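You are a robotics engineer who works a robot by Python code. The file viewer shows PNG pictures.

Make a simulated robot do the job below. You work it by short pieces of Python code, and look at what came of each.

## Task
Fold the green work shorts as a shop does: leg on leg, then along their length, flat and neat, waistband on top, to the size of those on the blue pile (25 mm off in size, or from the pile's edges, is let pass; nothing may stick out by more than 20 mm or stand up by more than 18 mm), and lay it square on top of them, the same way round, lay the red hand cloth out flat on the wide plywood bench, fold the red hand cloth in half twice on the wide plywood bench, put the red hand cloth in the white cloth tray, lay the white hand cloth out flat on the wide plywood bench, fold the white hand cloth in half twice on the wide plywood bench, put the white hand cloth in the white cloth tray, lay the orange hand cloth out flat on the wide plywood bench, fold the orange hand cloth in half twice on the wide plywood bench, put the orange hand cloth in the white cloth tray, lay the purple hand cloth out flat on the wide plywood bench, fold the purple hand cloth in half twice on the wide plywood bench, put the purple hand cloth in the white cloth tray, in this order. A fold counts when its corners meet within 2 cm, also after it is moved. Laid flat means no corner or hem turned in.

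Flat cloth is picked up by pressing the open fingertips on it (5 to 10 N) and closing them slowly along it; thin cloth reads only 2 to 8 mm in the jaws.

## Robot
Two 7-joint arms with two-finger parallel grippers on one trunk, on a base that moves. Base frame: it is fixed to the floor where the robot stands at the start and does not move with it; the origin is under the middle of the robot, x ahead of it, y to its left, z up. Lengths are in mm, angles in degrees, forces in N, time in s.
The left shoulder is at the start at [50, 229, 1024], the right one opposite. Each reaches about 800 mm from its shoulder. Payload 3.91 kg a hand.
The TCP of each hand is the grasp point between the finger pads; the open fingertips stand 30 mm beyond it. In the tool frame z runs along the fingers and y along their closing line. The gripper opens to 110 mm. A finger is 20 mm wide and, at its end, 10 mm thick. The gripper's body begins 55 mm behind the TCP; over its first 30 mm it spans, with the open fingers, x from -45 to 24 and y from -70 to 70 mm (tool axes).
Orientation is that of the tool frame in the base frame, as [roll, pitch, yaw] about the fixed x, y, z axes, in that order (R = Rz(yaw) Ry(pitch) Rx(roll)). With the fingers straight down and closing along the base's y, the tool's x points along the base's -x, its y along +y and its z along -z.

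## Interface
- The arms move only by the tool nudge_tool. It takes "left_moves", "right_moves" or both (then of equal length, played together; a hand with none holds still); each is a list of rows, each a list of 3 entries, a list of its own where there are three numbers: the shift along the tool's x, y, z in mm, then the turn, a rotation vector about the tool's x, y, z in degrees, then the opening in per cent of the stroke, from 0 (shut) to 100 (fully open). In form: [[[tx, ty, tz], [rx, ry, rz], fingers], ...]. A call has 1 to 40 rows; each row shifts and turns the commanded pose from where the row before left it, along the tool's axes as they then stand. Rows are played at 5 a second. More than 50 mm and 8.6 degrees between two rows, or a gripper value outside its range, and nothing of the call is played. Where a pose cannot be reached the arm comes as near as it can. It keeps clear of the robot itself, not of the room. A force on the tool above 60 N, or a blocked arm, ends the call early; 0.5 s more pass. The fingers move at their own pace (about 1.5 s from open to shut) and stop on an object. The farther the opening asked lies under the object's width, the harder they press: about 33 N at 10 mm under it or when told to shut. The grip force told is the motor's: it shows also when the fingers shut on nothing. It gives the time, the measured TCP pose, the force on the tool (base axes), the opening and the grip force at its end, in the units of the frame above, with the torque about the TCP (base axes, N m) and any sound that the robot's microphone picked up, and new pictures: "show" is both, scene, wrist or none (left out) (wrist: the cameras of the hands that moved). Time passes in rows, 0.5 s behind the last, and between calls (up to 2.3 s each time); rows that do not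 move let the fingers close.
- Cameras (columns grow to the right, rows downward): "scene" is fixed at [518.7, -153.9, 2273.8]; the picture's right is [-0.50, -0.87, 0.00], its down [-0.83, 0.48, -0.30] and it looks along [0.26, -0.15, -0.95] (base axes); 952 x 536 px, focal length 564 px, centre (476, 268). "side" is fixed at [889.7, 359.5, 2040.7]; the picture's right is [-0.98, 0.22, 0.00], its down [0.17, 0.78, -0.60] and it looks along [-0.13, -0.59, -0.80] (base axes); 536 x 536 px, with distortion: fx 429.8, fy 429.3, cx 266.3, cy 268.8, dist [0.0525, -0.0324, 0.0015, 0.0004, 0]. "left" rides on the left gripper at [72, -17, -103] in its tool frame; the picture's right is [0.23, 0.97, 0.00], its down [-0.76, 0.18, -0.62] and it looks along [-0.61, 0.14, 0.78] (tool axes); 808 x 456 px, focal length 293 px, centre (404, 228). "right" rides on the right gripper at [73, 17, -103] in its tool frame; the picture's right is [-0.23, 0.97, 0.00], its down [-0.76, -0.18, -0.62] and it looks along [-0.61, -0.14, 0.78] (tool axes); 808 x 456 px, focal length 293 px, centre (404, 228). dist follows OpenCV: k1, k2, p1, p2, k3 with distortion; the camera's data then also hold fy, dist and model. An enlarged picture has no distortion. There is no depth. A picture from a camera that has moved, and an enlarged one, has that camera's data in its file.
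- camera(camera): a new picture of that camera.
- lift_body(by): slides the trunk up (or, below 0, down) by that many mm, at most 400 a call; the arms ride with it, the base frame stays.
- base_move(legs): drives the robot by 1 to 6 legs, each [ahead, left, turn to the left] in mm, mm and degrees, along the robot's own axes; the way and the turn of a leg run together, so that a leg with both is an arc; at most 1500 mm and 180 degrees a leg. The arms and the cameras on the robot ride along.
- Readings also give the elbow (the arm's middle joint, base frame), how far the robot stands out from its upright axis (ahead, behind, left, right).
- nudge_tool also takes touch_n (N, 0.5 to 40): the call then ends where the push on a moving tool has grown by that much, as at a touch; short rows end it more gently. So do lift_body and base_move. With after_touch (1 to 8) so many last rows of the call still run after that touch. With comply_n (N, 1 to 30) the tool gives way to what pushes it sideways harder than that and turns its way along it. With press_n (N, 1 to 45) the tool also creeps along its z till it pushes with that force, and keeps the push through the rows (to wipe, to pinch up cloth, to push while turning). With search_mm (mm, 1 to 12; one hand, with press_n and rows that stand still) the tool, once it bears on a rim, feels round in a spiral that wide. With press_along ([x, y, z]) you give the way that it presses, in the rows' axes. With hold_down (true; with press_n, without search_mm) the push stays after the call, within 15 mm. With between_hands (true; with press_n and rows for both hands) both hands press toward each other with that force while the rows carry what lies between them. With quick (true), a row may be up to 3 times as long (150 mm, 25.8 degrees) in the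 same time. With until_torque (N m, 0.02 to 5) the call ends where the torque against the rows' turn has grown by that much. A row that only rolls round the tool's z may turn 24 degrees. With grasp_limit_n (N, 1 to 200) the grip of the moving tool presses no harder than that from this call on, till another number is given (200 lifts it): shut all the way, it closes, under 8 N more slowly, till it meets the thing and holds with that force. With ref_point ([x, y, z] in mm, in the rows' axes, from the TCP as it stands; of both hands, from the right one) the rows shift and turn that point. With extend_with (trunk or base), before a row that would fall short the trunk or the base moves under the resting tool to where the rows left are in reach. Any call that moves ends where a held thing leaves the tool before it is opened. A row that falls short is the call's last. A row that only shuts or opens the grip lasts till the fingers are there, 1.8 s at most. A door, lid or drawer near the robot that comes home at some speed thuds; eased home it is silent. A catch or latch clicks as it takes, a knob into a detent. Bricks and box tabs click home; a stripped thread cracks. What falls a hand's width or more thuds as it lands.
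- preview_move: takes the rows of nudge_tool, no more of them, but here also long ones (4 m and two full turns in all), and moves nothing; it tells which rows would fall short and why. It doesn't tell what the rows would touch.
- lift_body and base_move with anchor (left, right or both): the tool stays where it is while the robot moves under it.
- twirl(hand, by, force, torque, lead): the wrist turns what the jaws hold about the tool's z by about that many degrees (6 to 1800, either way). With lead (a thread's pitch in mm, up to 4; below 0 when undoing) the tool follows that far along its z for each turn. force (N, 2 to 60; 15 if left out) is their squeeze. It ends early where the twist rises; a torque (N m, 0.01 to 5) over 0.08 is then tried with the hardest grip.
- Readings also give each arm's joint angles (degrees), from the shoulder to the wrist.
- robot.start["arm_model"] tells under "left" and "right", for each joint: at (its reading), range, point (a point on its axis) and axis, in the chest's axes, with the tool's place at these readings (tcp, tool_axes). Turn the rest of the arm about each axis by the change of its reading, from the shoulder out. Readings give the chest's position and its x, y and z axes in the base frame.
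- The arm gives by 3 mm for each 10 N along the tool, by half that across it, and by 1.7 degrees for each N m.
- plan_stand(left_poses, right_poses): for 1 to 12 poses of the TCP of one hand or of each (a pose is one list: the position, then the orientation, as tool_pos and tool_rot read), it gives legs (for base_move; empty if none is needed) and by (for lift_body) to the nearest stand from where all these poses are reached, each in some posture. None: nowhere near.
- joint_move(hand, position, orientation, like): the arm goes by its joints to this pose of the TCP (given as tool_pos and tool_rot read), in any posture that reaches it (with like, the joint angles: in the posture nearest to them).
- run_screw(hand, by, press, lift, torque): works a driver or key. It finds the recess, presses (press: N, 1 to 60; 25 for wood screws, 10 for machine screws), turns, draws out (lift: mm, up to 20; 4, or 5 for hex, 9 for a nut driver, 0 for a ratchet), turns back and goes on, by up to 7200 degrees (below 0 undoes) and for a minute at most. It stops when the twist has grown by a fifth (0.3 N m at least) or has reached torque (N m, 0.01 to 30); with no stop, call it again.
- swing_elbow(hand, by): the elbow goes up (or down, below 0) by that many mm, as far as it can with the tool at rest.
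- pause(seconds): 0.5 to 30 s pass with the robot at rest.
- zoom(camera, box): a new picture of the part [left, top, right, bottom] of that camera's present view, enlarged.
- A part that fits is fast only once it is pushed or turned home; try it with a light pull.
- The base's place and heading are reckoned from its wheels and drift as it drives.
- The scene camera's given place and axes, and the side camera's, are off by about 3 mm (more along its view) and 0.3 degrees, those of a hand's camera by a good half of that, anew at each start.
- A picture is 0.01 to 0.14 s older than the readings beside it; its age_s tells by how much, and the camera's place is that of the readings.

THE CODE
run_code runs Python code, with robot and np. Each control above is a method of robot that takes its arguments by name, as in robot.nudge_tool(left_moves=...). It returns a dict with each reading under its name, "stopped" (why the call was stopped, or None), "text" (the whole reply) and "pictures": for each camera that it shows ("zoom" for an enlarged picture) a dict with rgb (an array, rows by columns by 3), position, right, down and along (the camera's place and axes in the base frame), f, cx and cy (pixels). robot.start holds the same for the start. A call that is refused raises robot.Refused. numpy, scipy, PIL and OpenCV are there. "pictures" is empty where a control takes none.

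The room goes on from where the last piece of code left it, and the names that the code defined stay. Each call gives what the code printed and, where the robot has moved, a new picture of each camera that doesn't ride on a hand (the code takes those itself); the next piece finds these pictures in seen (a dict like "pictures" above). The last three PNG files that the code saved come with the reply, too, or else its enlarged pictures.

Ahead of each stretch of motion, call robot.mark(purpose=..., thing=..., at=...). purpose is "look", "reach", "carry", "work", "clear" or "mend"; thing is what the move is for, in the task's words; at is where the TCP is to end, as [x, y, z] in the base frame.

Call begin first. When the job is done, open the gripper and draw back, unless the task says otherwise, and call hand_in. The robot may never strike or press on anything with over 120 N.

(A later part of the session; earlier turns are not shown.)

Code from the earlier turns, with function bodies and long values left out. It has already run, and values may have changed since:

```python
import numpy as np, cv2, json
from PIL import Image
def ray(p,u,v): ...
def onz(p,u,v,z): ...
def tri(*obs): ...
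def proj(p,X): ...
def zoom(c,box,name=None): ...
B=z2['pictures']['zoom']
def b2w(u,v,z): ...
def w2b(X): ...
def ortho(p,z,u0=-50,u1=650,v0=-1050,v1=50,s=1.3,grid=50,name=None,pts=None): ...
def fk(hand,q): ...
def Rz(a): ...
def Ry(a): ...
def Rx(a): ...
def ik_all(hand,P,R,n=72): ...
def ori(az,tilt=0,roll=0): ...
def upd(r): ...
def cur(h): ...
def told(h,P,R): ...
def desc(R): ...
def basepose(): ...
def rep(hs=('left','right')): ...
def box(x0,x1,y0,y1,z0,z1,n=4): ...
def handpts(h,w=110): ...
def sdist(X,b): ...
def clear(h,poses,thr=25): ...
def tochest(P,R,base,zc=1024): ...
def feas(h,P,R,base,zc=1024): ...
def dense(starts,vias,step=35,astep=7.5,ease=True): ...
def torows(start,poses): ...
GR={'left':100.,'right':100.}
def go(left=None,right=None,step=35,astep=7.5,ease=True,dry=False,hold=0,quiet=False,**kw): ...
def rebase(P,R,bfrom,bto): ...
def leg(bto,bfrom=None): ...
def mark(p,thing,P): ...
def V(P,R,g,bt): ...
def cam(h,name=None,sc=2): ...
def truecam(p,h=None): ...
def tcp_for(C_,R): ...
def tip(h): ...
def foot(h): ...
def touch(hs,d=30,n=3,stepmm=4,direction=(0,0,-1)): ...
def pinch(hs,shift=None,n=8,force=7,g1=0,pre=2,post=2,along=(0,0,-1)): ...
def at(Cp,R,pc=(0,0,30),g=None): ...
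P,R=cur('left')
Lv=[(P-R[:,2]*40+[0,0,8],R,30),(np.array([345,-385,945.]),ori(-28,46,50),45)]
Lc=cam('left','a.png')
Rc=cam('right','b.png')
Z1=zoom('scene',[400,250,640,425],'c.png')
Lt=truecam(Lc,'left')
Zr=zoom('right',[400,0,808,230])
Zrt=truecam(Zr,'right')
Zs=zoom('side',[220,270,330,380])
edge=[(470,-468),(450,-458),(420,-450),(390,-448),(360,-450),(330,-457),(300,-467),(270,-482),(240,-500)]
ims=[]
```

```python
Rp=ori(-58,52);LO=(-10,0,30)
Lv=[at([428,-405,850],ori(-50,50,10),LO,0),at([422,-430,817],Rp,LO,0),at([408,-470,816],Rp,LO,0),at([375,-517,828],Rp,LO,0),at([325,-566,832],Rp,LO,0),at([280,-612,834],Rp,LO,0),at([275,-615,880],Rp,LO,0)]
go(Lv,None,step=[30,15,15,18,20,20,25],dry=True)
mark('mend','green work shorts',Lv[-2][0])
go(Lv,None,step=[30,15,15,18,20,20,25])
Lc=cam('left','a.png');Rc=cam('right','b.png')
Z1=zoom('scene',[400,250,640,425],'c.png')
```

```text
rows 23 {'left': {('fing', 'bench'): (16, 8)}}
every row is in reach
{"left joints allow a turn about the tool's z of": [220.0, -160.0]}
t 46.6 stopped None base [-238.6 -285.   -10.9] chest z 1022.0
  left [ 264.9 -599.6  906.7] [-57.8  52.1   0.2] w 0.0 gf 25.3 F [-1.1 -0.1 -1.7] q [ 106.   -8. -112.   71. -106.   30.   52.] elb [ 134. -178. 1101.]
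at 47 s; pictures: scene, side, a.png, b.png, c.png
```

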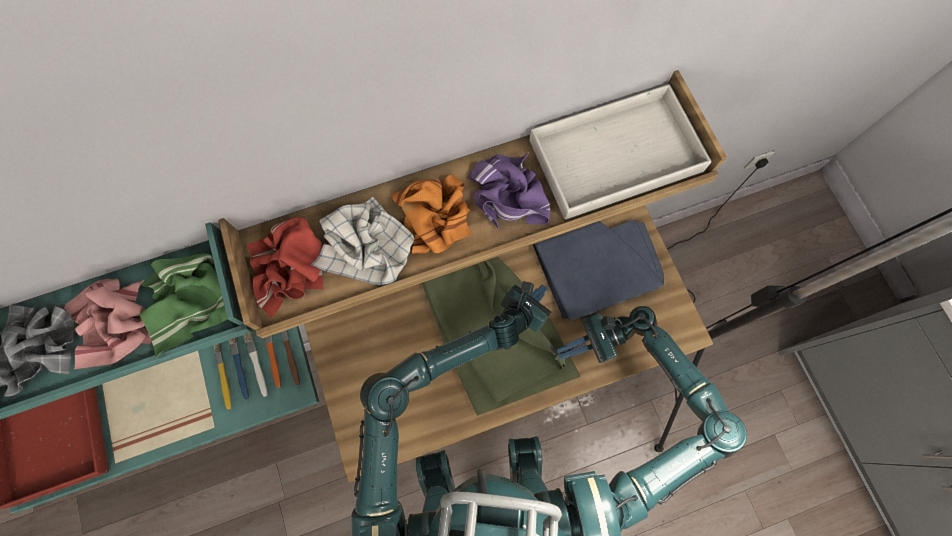

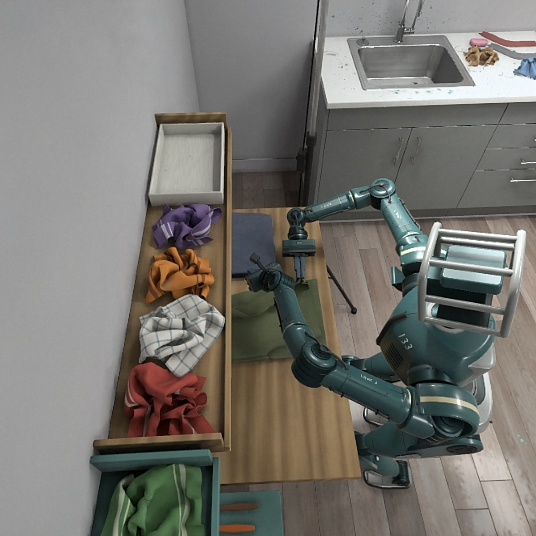

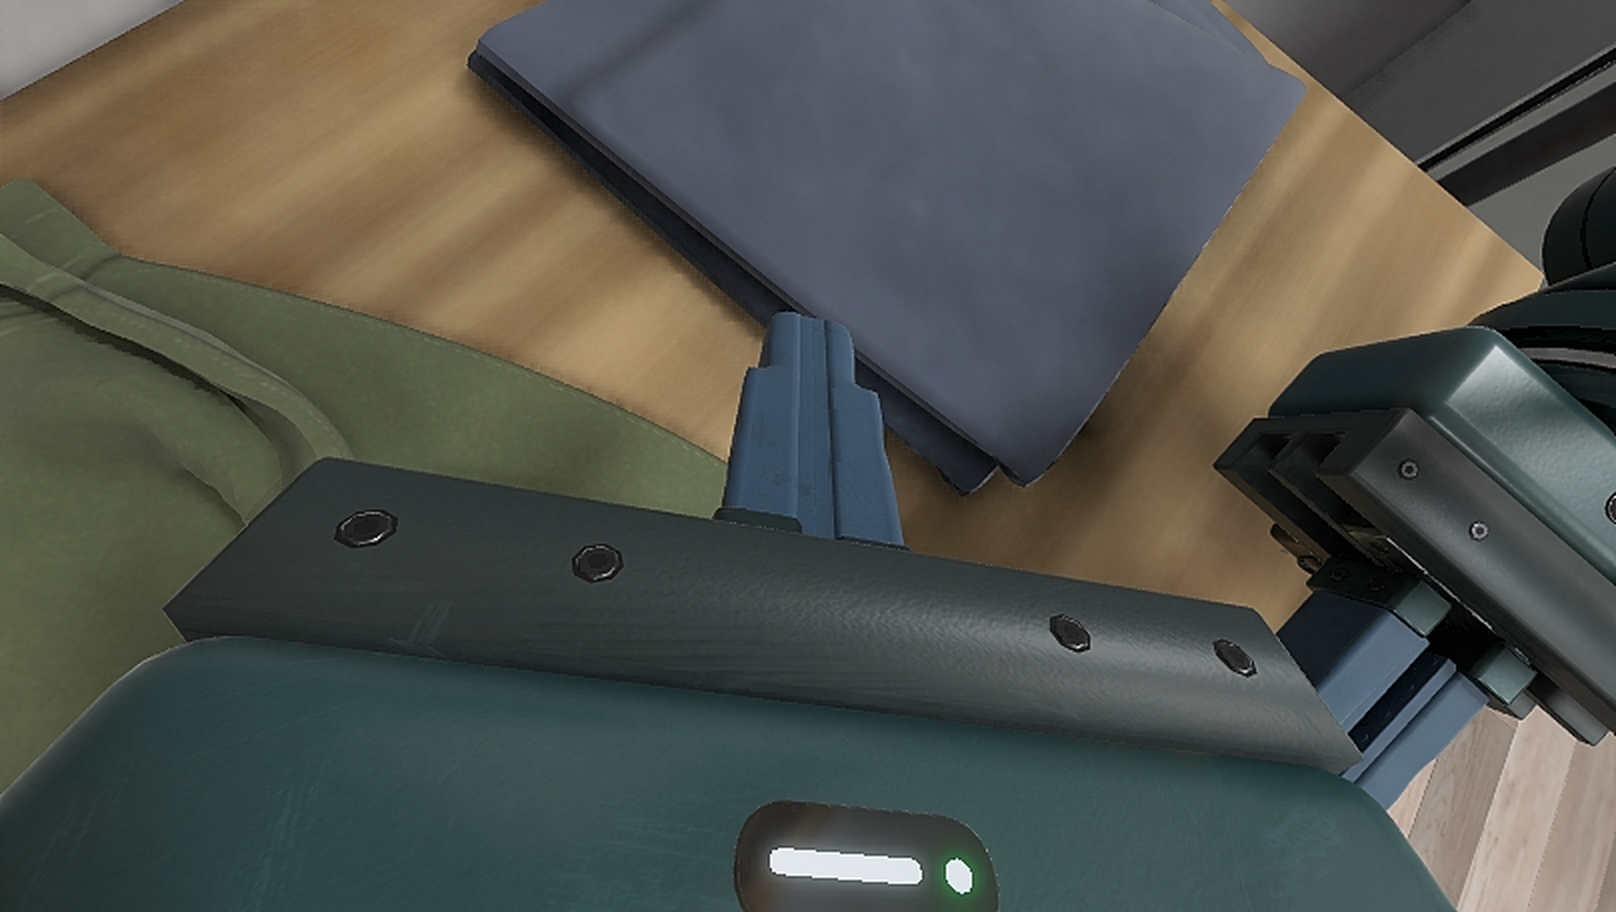

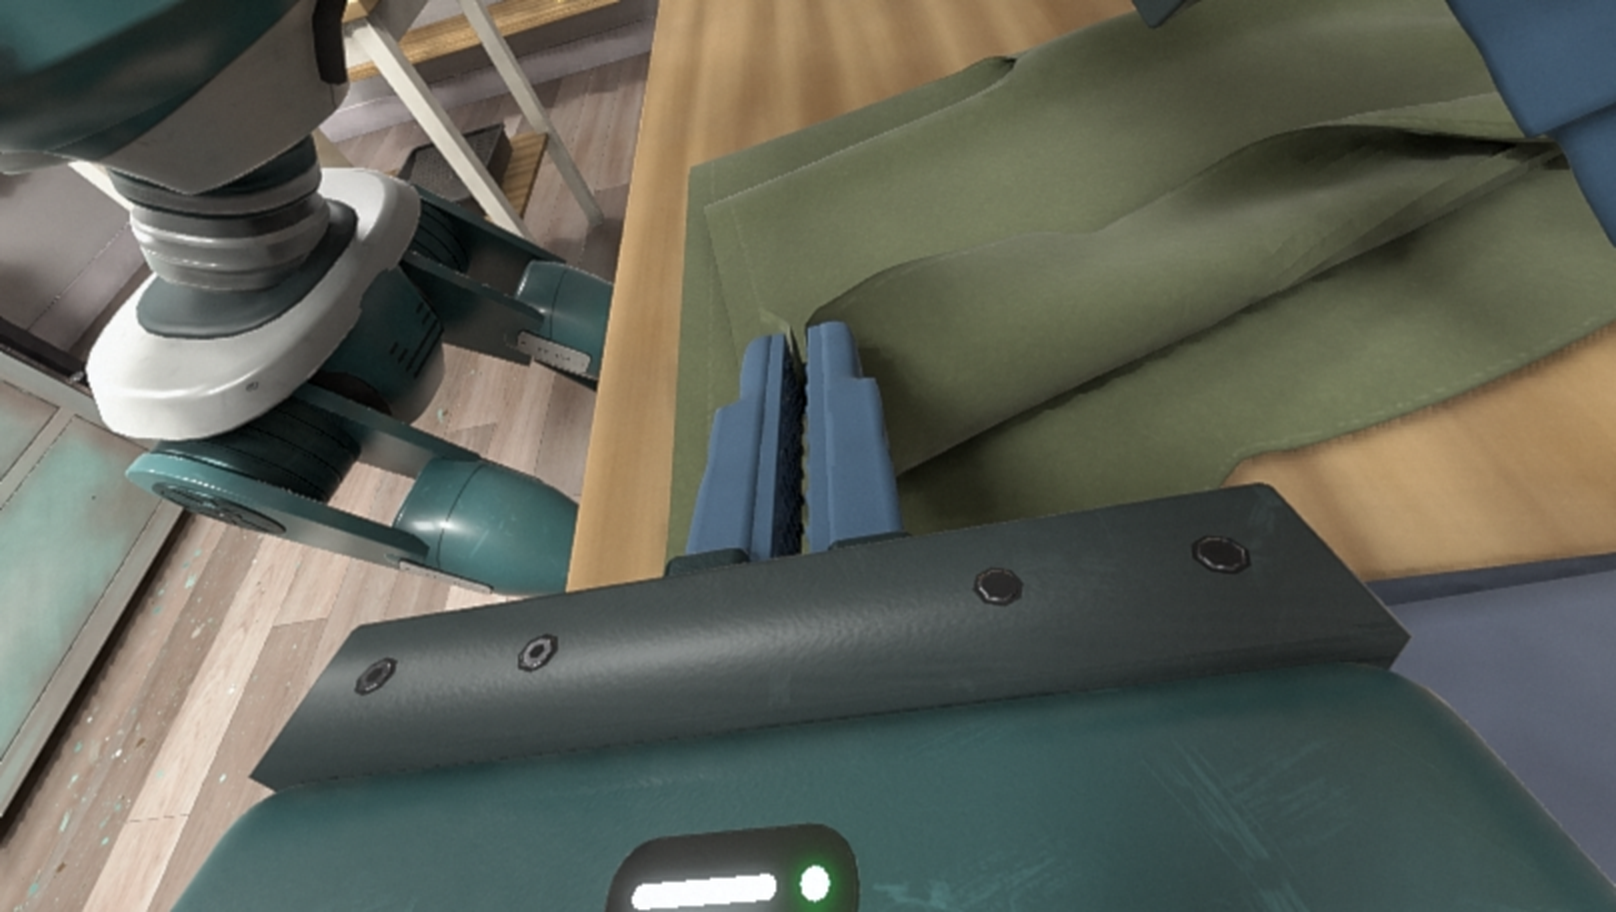

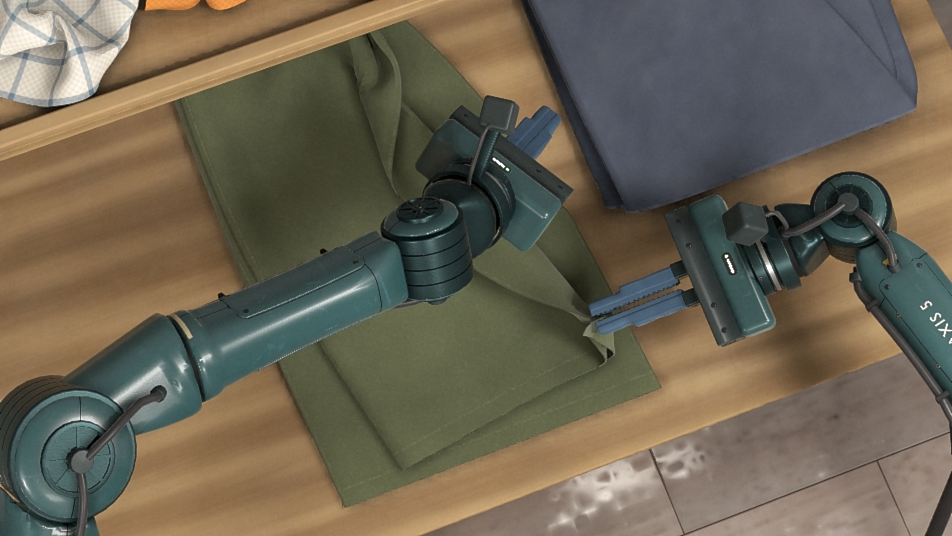

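```python
Lpile=truecam(Lc,'left')
PS=zoom('scene',[510,200,700,335]);PD=zoom('side',[215,200,300,285])
for nm,l,s,d in [('top FL',(1025,484),(337,472),None),('top FR',(1305,90),(710,336),None),('low FL',(965,492),(305,466),None)]:
    X,e=tri((Lpile,l[0]/2,l[1]/2),(B,*s));print(nm,w2b(X),e)
print('top BL',[w2b(onz(Lpile,479/2,41/2,z_)) for z_ in(825,830,835)],'low BL',w2b(onz(Lpile,468/2,62/2,815)))
ortho(Lpile,830,u0=150,u1=520,v0=-1010,v1=-600,s=2,grid=20,name='a.png')
Lv=[(np.array([300,-470,925.]),ori(-65,40),35)]
mark('mend','green work shorts',[340,-490,840])
go(Lv,None,step=30)
Lc=cam('left','b.png')
Z1=zoom('scene',[400,250,640,425],'c.png')
```

```text
top FL [ 191.1 -666.5  823.4] [1.5, 1.5]
top FR [ 192.5 -937.6  825.1] [2.8, 2.8]
low FL [ 204.2 -651.8  811.8] [2.5, 2.5]
top BL [array([ 459.4, -656. ,  825. ]), array([ 454.4, -653.6,  830. ]), array([ 449.4, -651.2,  835. ])] low BL [ 464.6 -650.8  815. ]
{"left joints allow a turn about the tool's z of": [180.0, -200.0]}
t 48.6 stopped None base [-238.6 -285.   -10.9] chest z 1021.8
  left [ 301.  -469.8  924.5] [-65.4  39.9  -0.4] w 39.2 gf 0.1 F [ 0.2 -0.3 -1. ] q [ 107.   13. -106.   80.  -79.   42.   12.] elb [ 153.  -69. 1108.]
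at 49 s; pictures: scene, side, a.png, b.png, c.png
```

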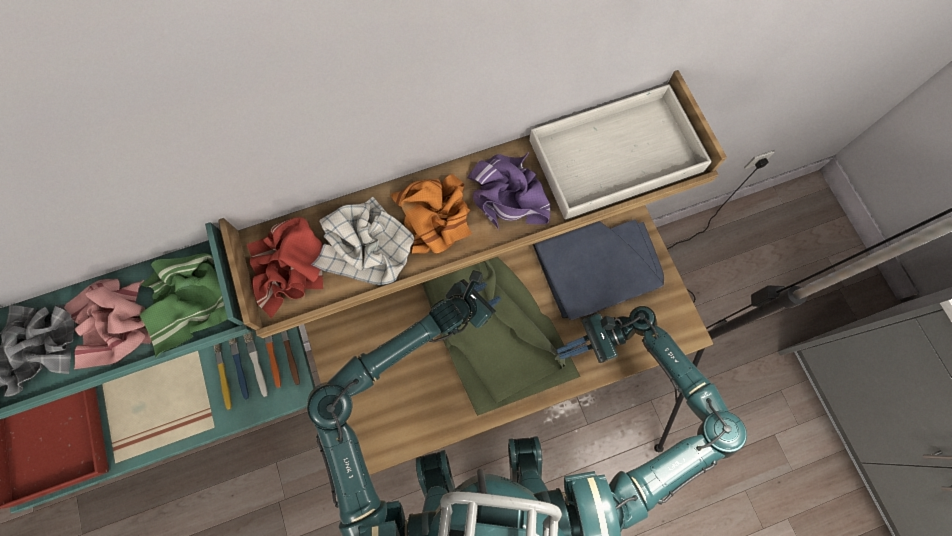

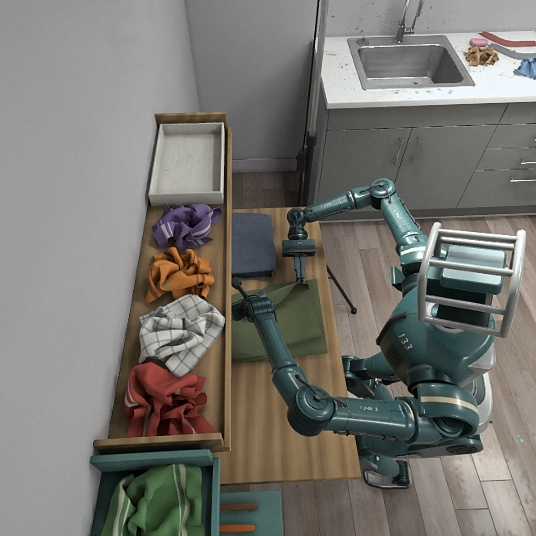

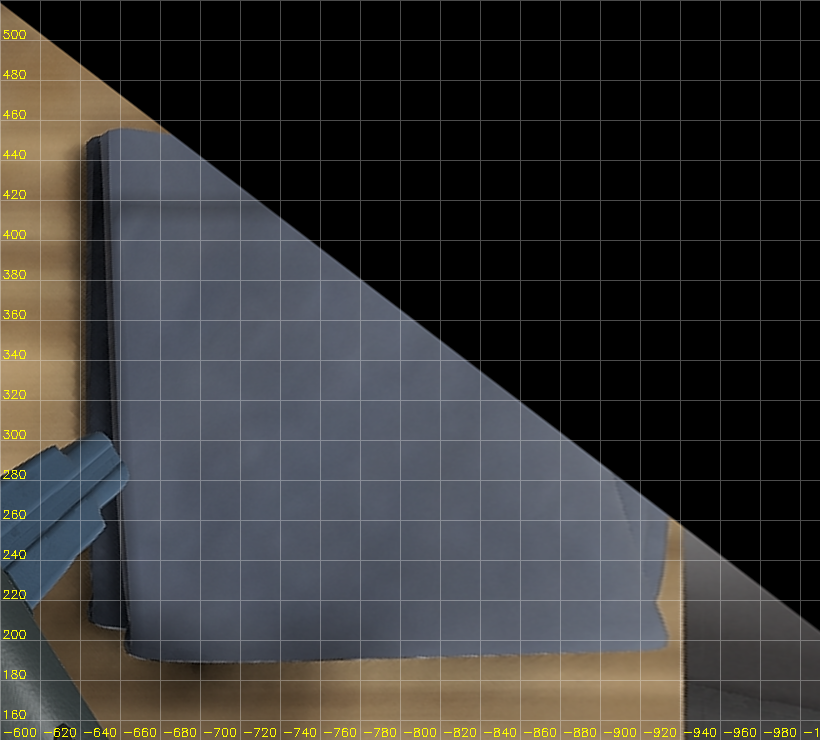

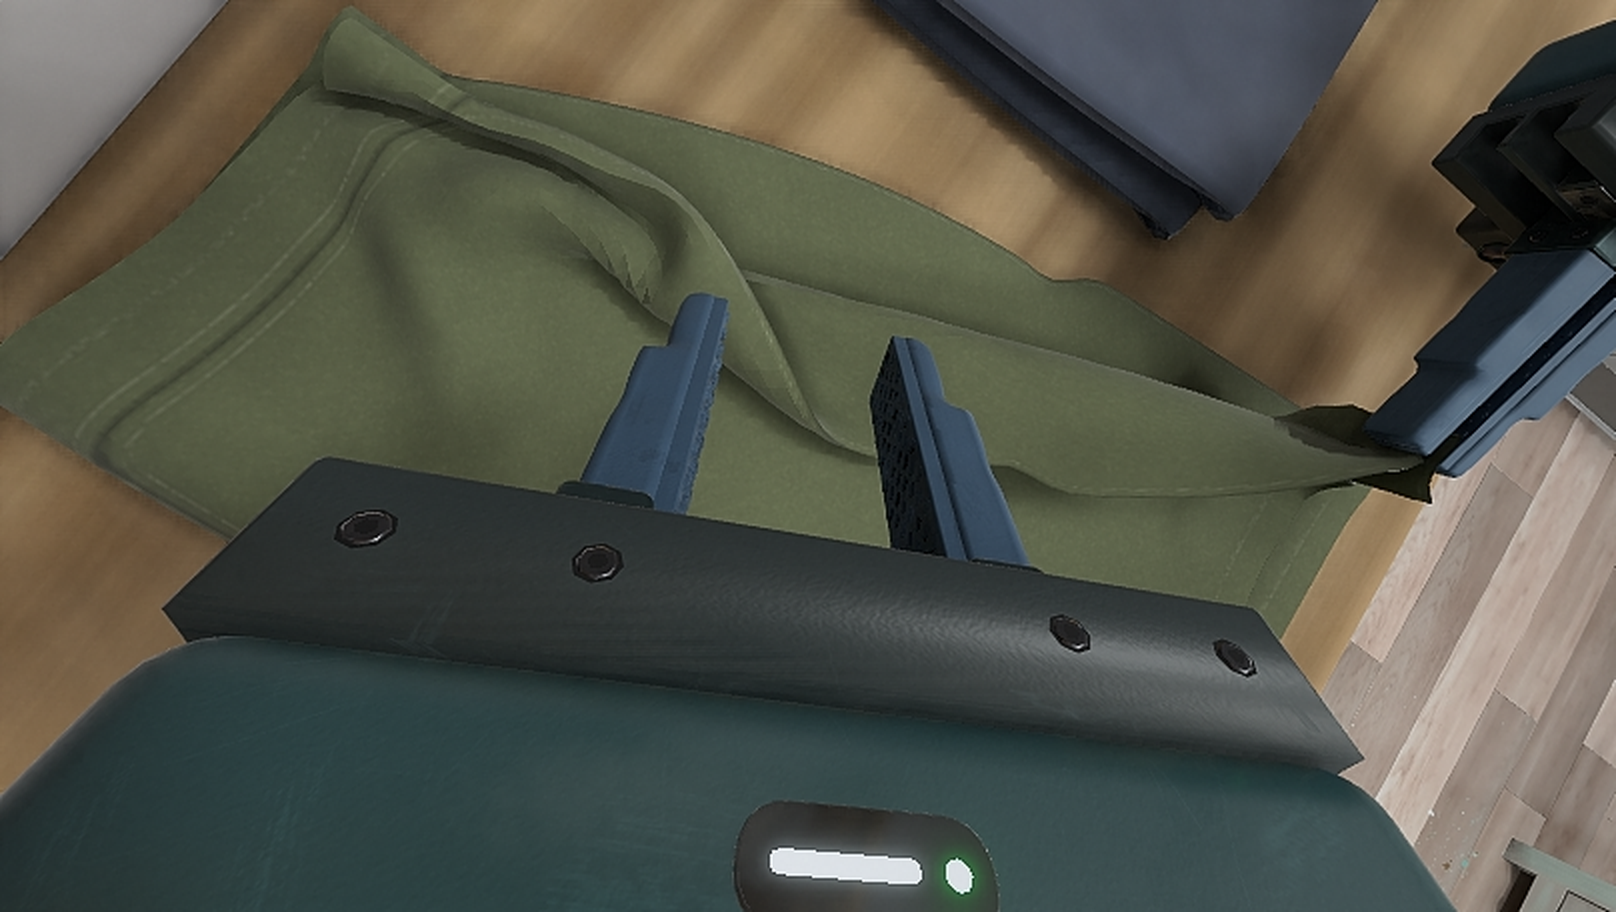

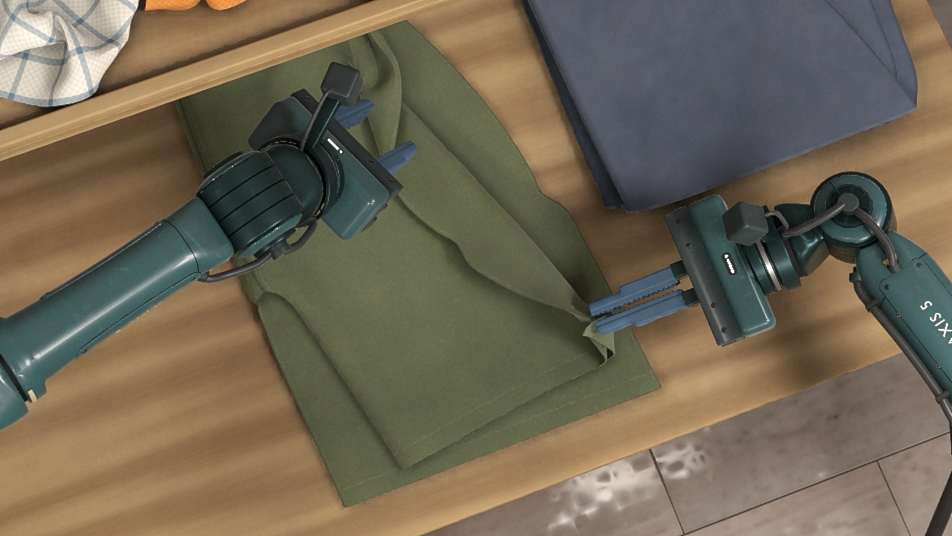

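```python
Lt=truecam(Lc,'left')
Zl=zoom('left',[130,0,530,226],'a.png');Zlt=truecam(Zl,'left')
Zs=zoom('scene',[455,250,555,330])
Zr=zoom('right',[560,0,808,140]);Zrt=truecam(Zr,'right')
seam=[(560,140),(620,165),(680,195),(715,240),(745,295),(775,355),(810,420),(850,450)]
ims=[]
for p in(Zs,Zrt):
    im=p['rgb'].copy()
    for px in seam:
        for z_,col in((815,(255,0,0)),(825,(255,255,0)),(835,(0,255,255)),(845,(255,0,255))):
            q=proj(p,onz(Lt,px[0]/2,px[1]/2,z_));cv2.circle(im,tuple(int(round(x)) for x in q),2,col,-1)
    ims.append(im)
for px in seam: print(px,w2b(onz(Lt,px[0]/2,px[1]/2,825)),w2b(onz(Lt,px[0]/2,px[1]/2,835)))
Image.fromarray(ims[0]).resize((1428,804)).save('b.png');Image.fromarray(ims[1]).resize((1616,912)).save('c.png')
```

```text
(560, 140) [ 426.4 -516.3  825. ] [ 421.3 -513.5  835. ]
(620, 165) [ 404.7 -522.3  825. ] [ 400.5 -519.3  835. ]
(680, 195) [ 381.3 -527.   825. ] [ 378.2 -523.7  835. ]
(715, 240) [ 361.2 -521.1  825. ] [ 359.  -518.1  835. ]
(745, 295) [ 340.2 -510.9  825. ] [ 338.9 -508.4  835. ]
(775, 355) [ 317.7 -499.   825. ] [ 317.4 -497.   835. ]
(810, 420) [ 292.3 -486.5  825. ] [ 293.1 -485.   835. ]
(850, 450) [ 272.6 -486.1  825. ] [ 274.3 -484.6  835. ]
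at 49 s; pictures: a.png, b.png, c.png
```

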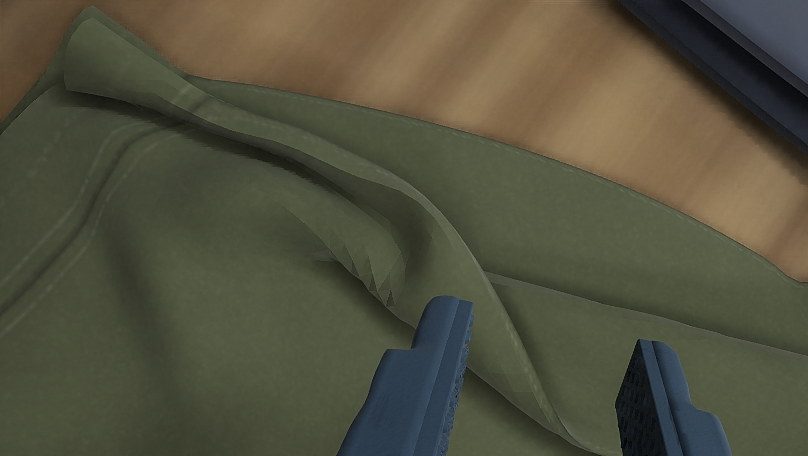

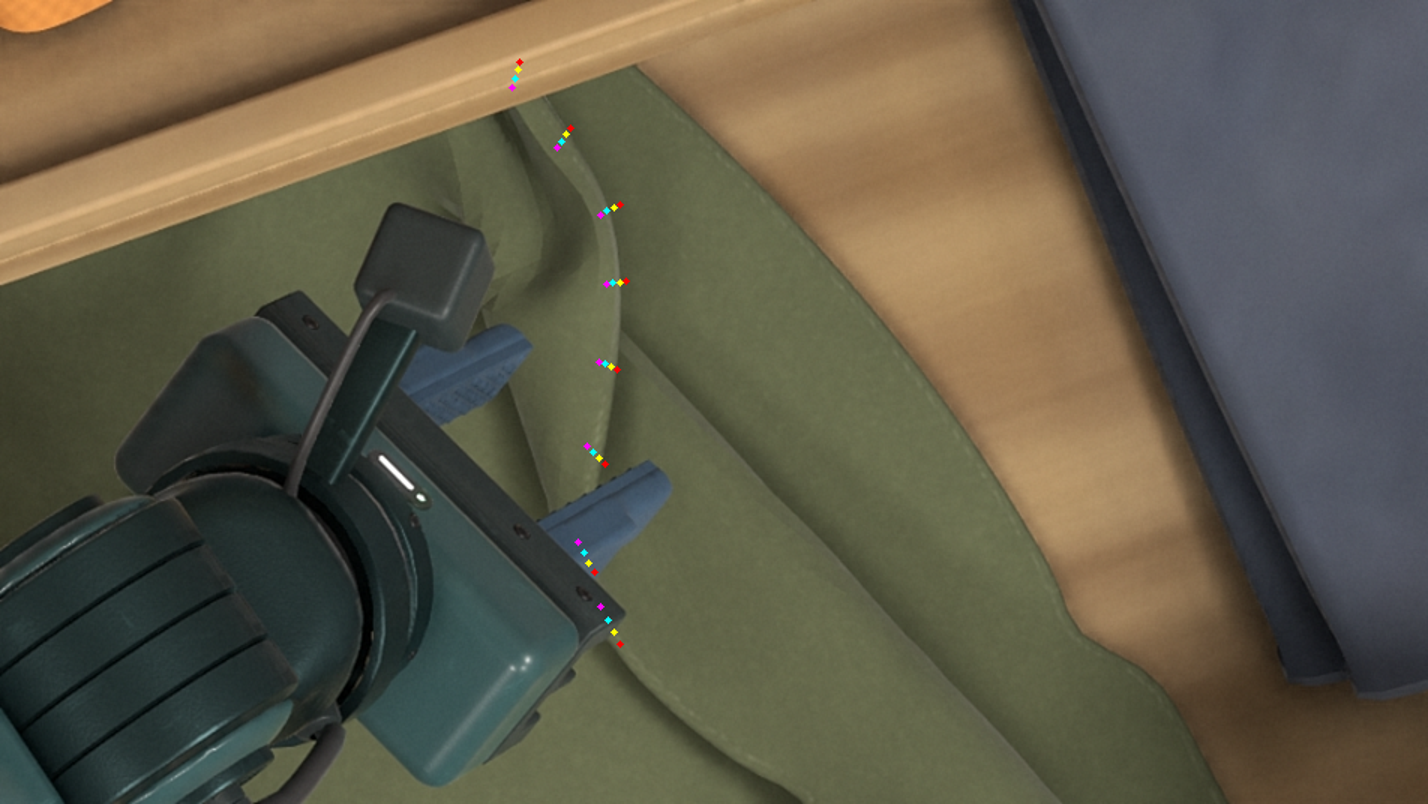

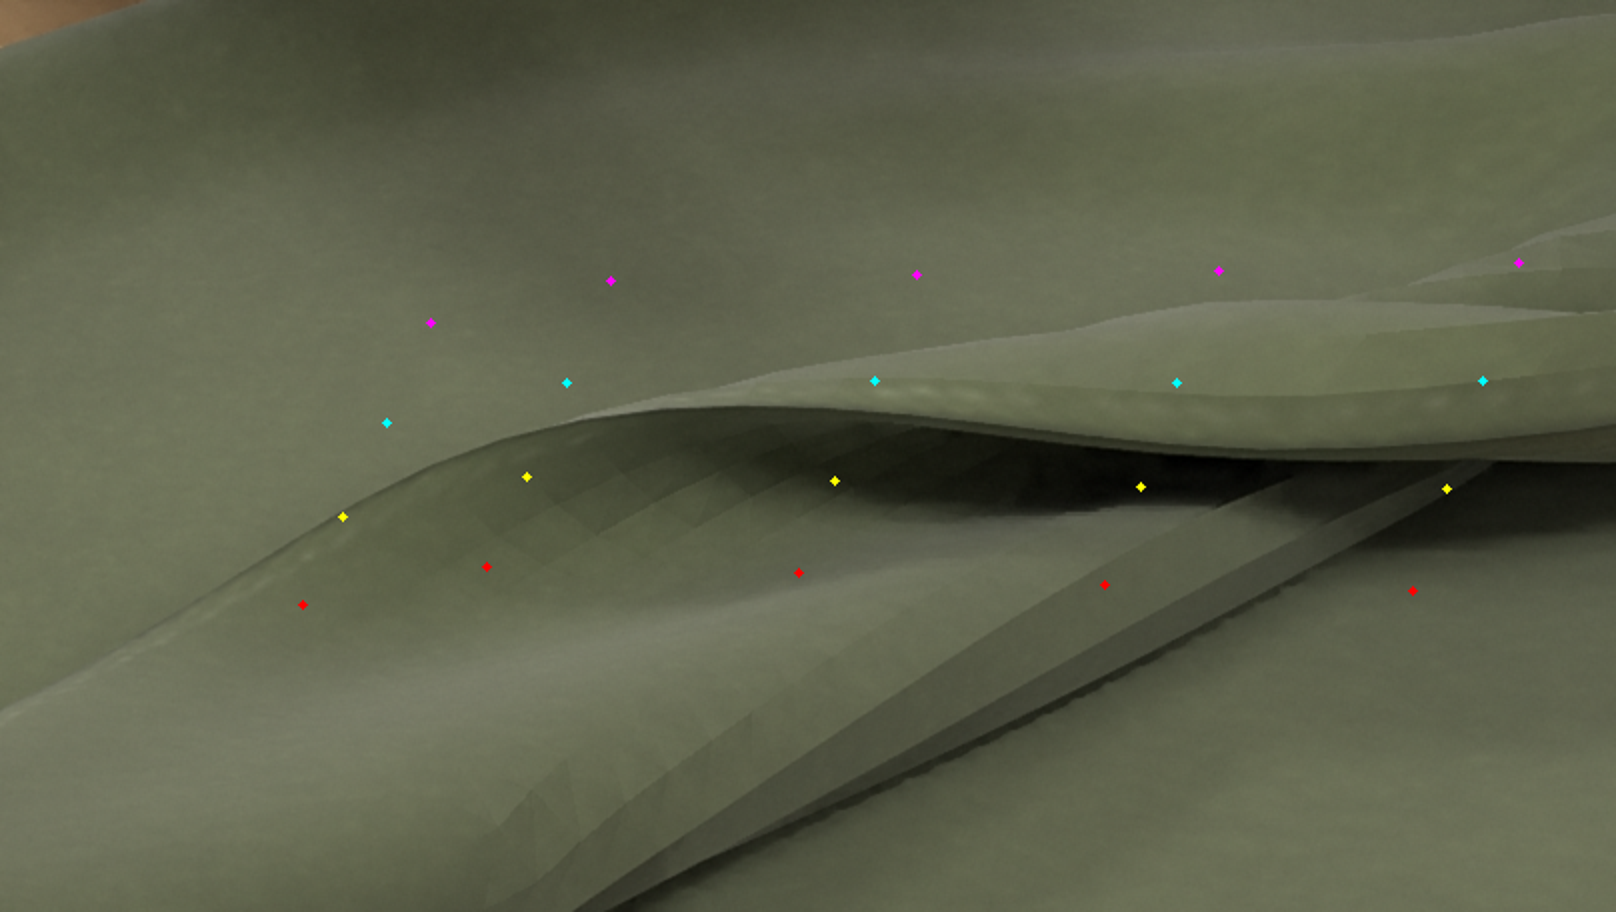

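```python
Rp=ori(-27,36)
Lv=[at([304,-492,855],Rp,LO,30),at([306,-493,817],Rp,LO,30)]
go(Lv,None,step=[25,15],dry=True)
mark('mend','green work shorts',Lv[-1][0])
go(Lv,None,step=[25,15])
Lc=cam('left','a.png')
def grip(h,g,n=4,post=1):
    hs=[h] if isinstance(h,str) else h
    kw={k+'_moves':[[[0,0,0.01*(-1)**i],[0,0,0],round(GR[k]+(g-GR[k])*min(1,(i+1)/n),2)] for i in range(n+post)] for k in hs}
    r=upd(robot.nudge_tool(**kw))
    for k in hs: GR[k]=g
    return r
Zl=zoom('left',[300,100,520,290],'b.png')
```

```text
rows 10 {'left': {('fing', 'bench'): (17, 9)}}
every row is in reach
{"left joints allow a turn about the tool's z of": [240.0, -100.0]}
t 51.0 stopped None base [-238.6 -285.   -10.9] chest z 1021.9
  left [ 298.  -489.1  847.6] [-27.7  36.   -0.6] w 33.2 gf 0.2 F [-0.6 -0.  -1.5] q [ 110.   -4. -121.   77.  -99.   48.   74.] elb [ 135. -159. 1118.]
at 51 s; pictures: scene, side, a.png, b.png
```

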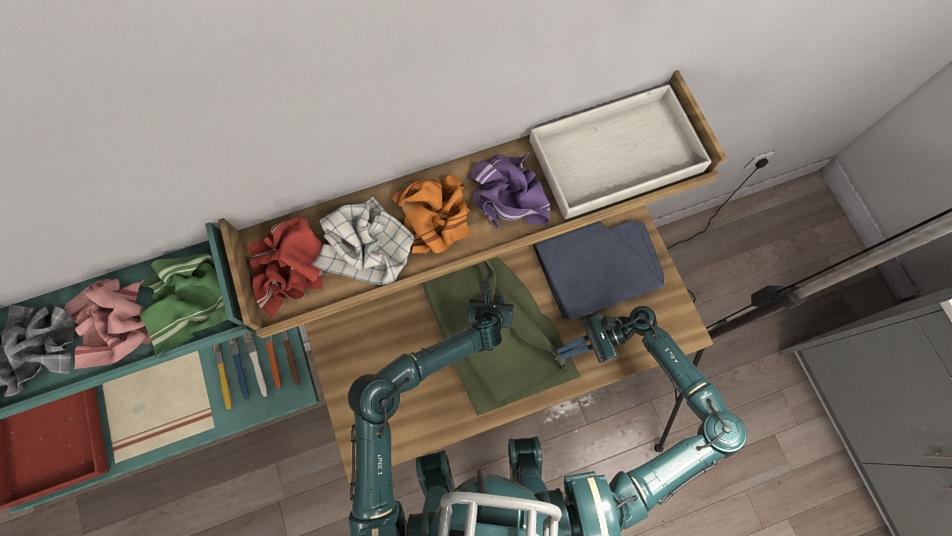

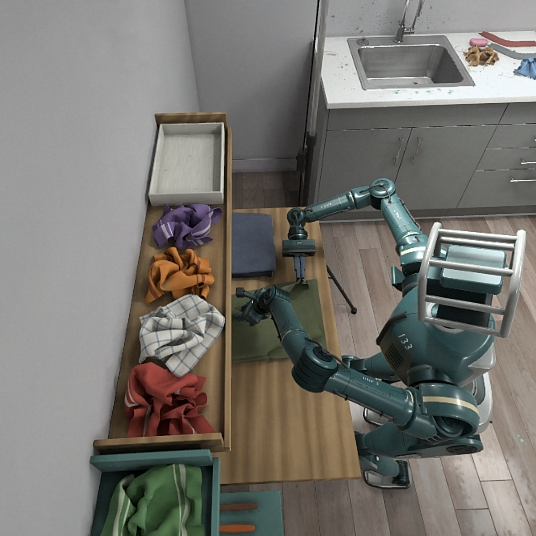

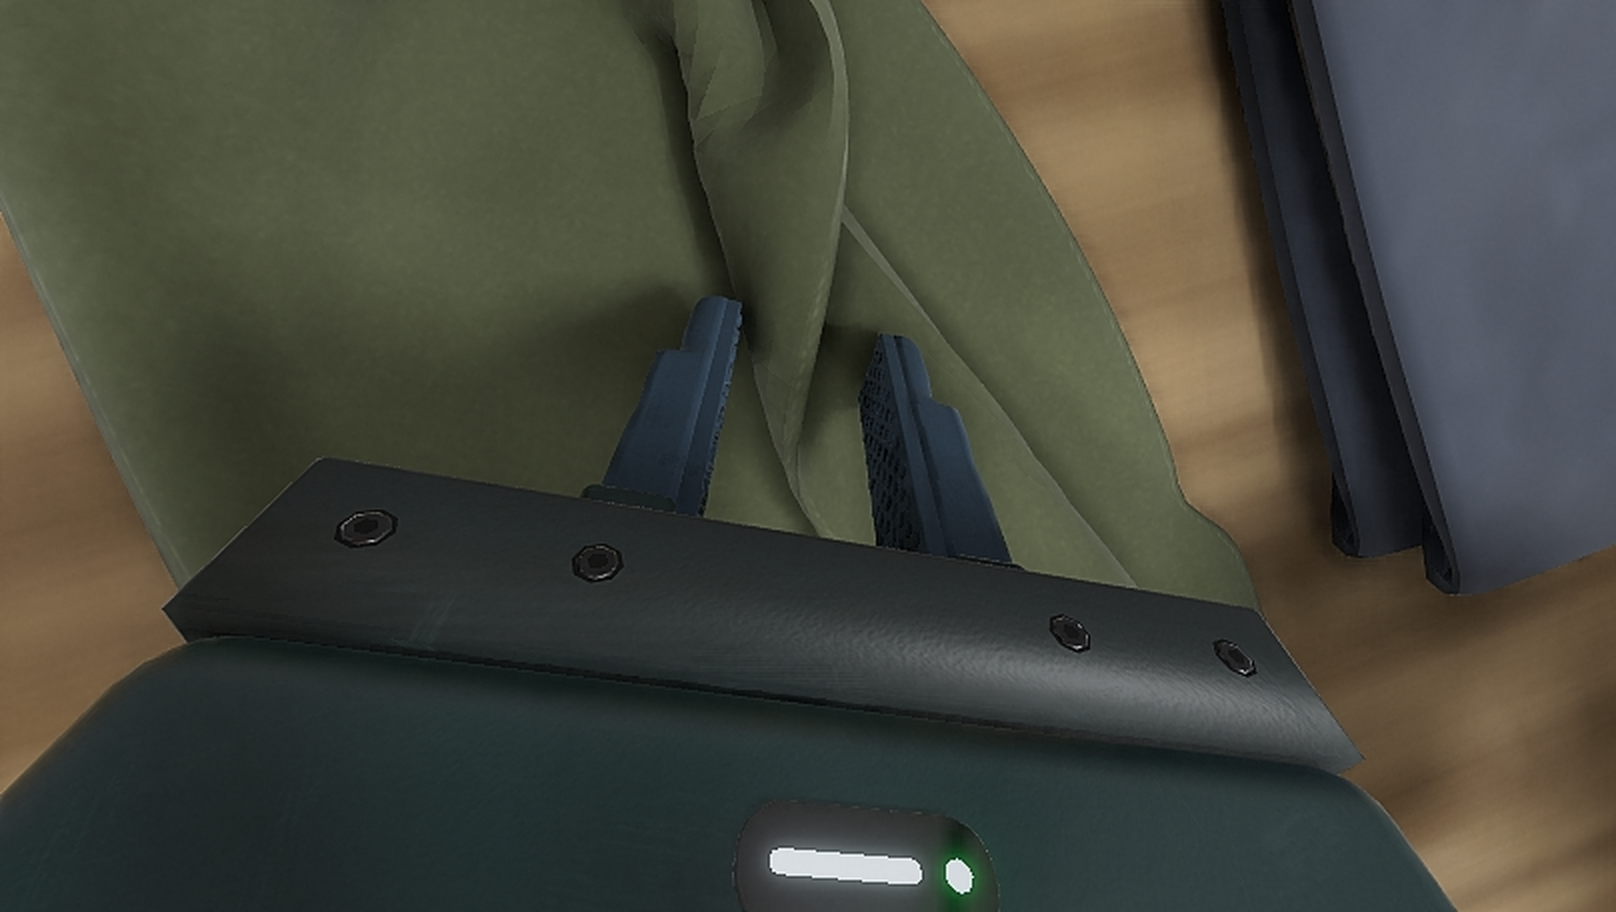

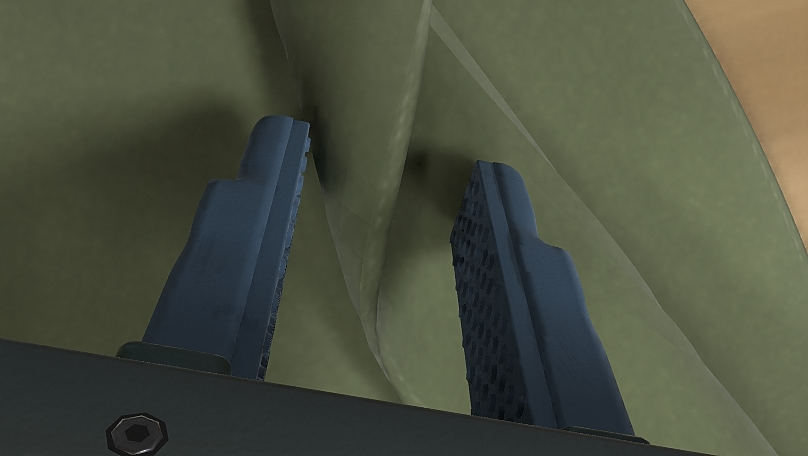

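```python
grip('left',0,n=4,post=2);rep(['left'])
PLs=np.array([-4,0,27.])
P,R=cur('left');print(P+R@PLs)
Lv=[at([308,-515,862],ori(-27,38,15),PLs),at([312,-560,850],ori(-26,40,35),PLs),at([315,-586,826],ori(-25,40,48),PLs)]
Rv=[at([110,-596,868],ori(90,70)),at([102,-610,850],ori(90,65)),at([96,-622,828],ori(90,58))]
go(Lv,Rv,step=18,dry=True)
go(Lv,Rv,step=18)
Lc=cam('left','a.png');Rc=cam('right','b.png')
Z1=zoom('scene',[400,250,640,425],'c.png')
```

```text
t 57.8 stopped None base [-238.6 -285.   -10.9] chest z 1021.9
  left [ 298.1 -489.2  847.7] [-27.8  36.1  -0.5] w 2.5 gf 32.8 F [-0.6 -0.1 -1. ] q [ 110.   -4. -121.   77.  -99.   48.   74.] elb [ 135. -159. 1118.]
[ 309.3 -495.2  823.5]
rows 9 {'left': {('fing', 'bench'): (16, 8)}, 'right': {('body', 'pile'): (13, 4), ('fing', 'bench'): (20, 8)}}
every row is in reach
{"left joints allow a turn about the tool's z of": [190.0, -170.0], "right joints allow a turn about the tool's z of": [280.0, -70.0]}
t 60.1 stopped None base [-238.6 -285.   -10.9] chest z 1021.8
  left [ 299.5 -582.   847.7] [-24.8  39.8  48.1] w 2.4 gf 32.7 F [-1.4 -0.2 -1. ] q [ 100.  -21. -115.   51. -102.   54.   21.] elb [ 108. -241. 1063.]
  right [  96.2 -647.4  844.6] [90.  57.9 -0. ] w 4.3 gf 29.9 F [1.3 0.3 0.6] q [  94.   77. -108.   95.  -30.   76.  -99.] elb [-196. -825. 1022.]
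at 60 s; pictures: scene, side, a.png, b.png, c.png
```

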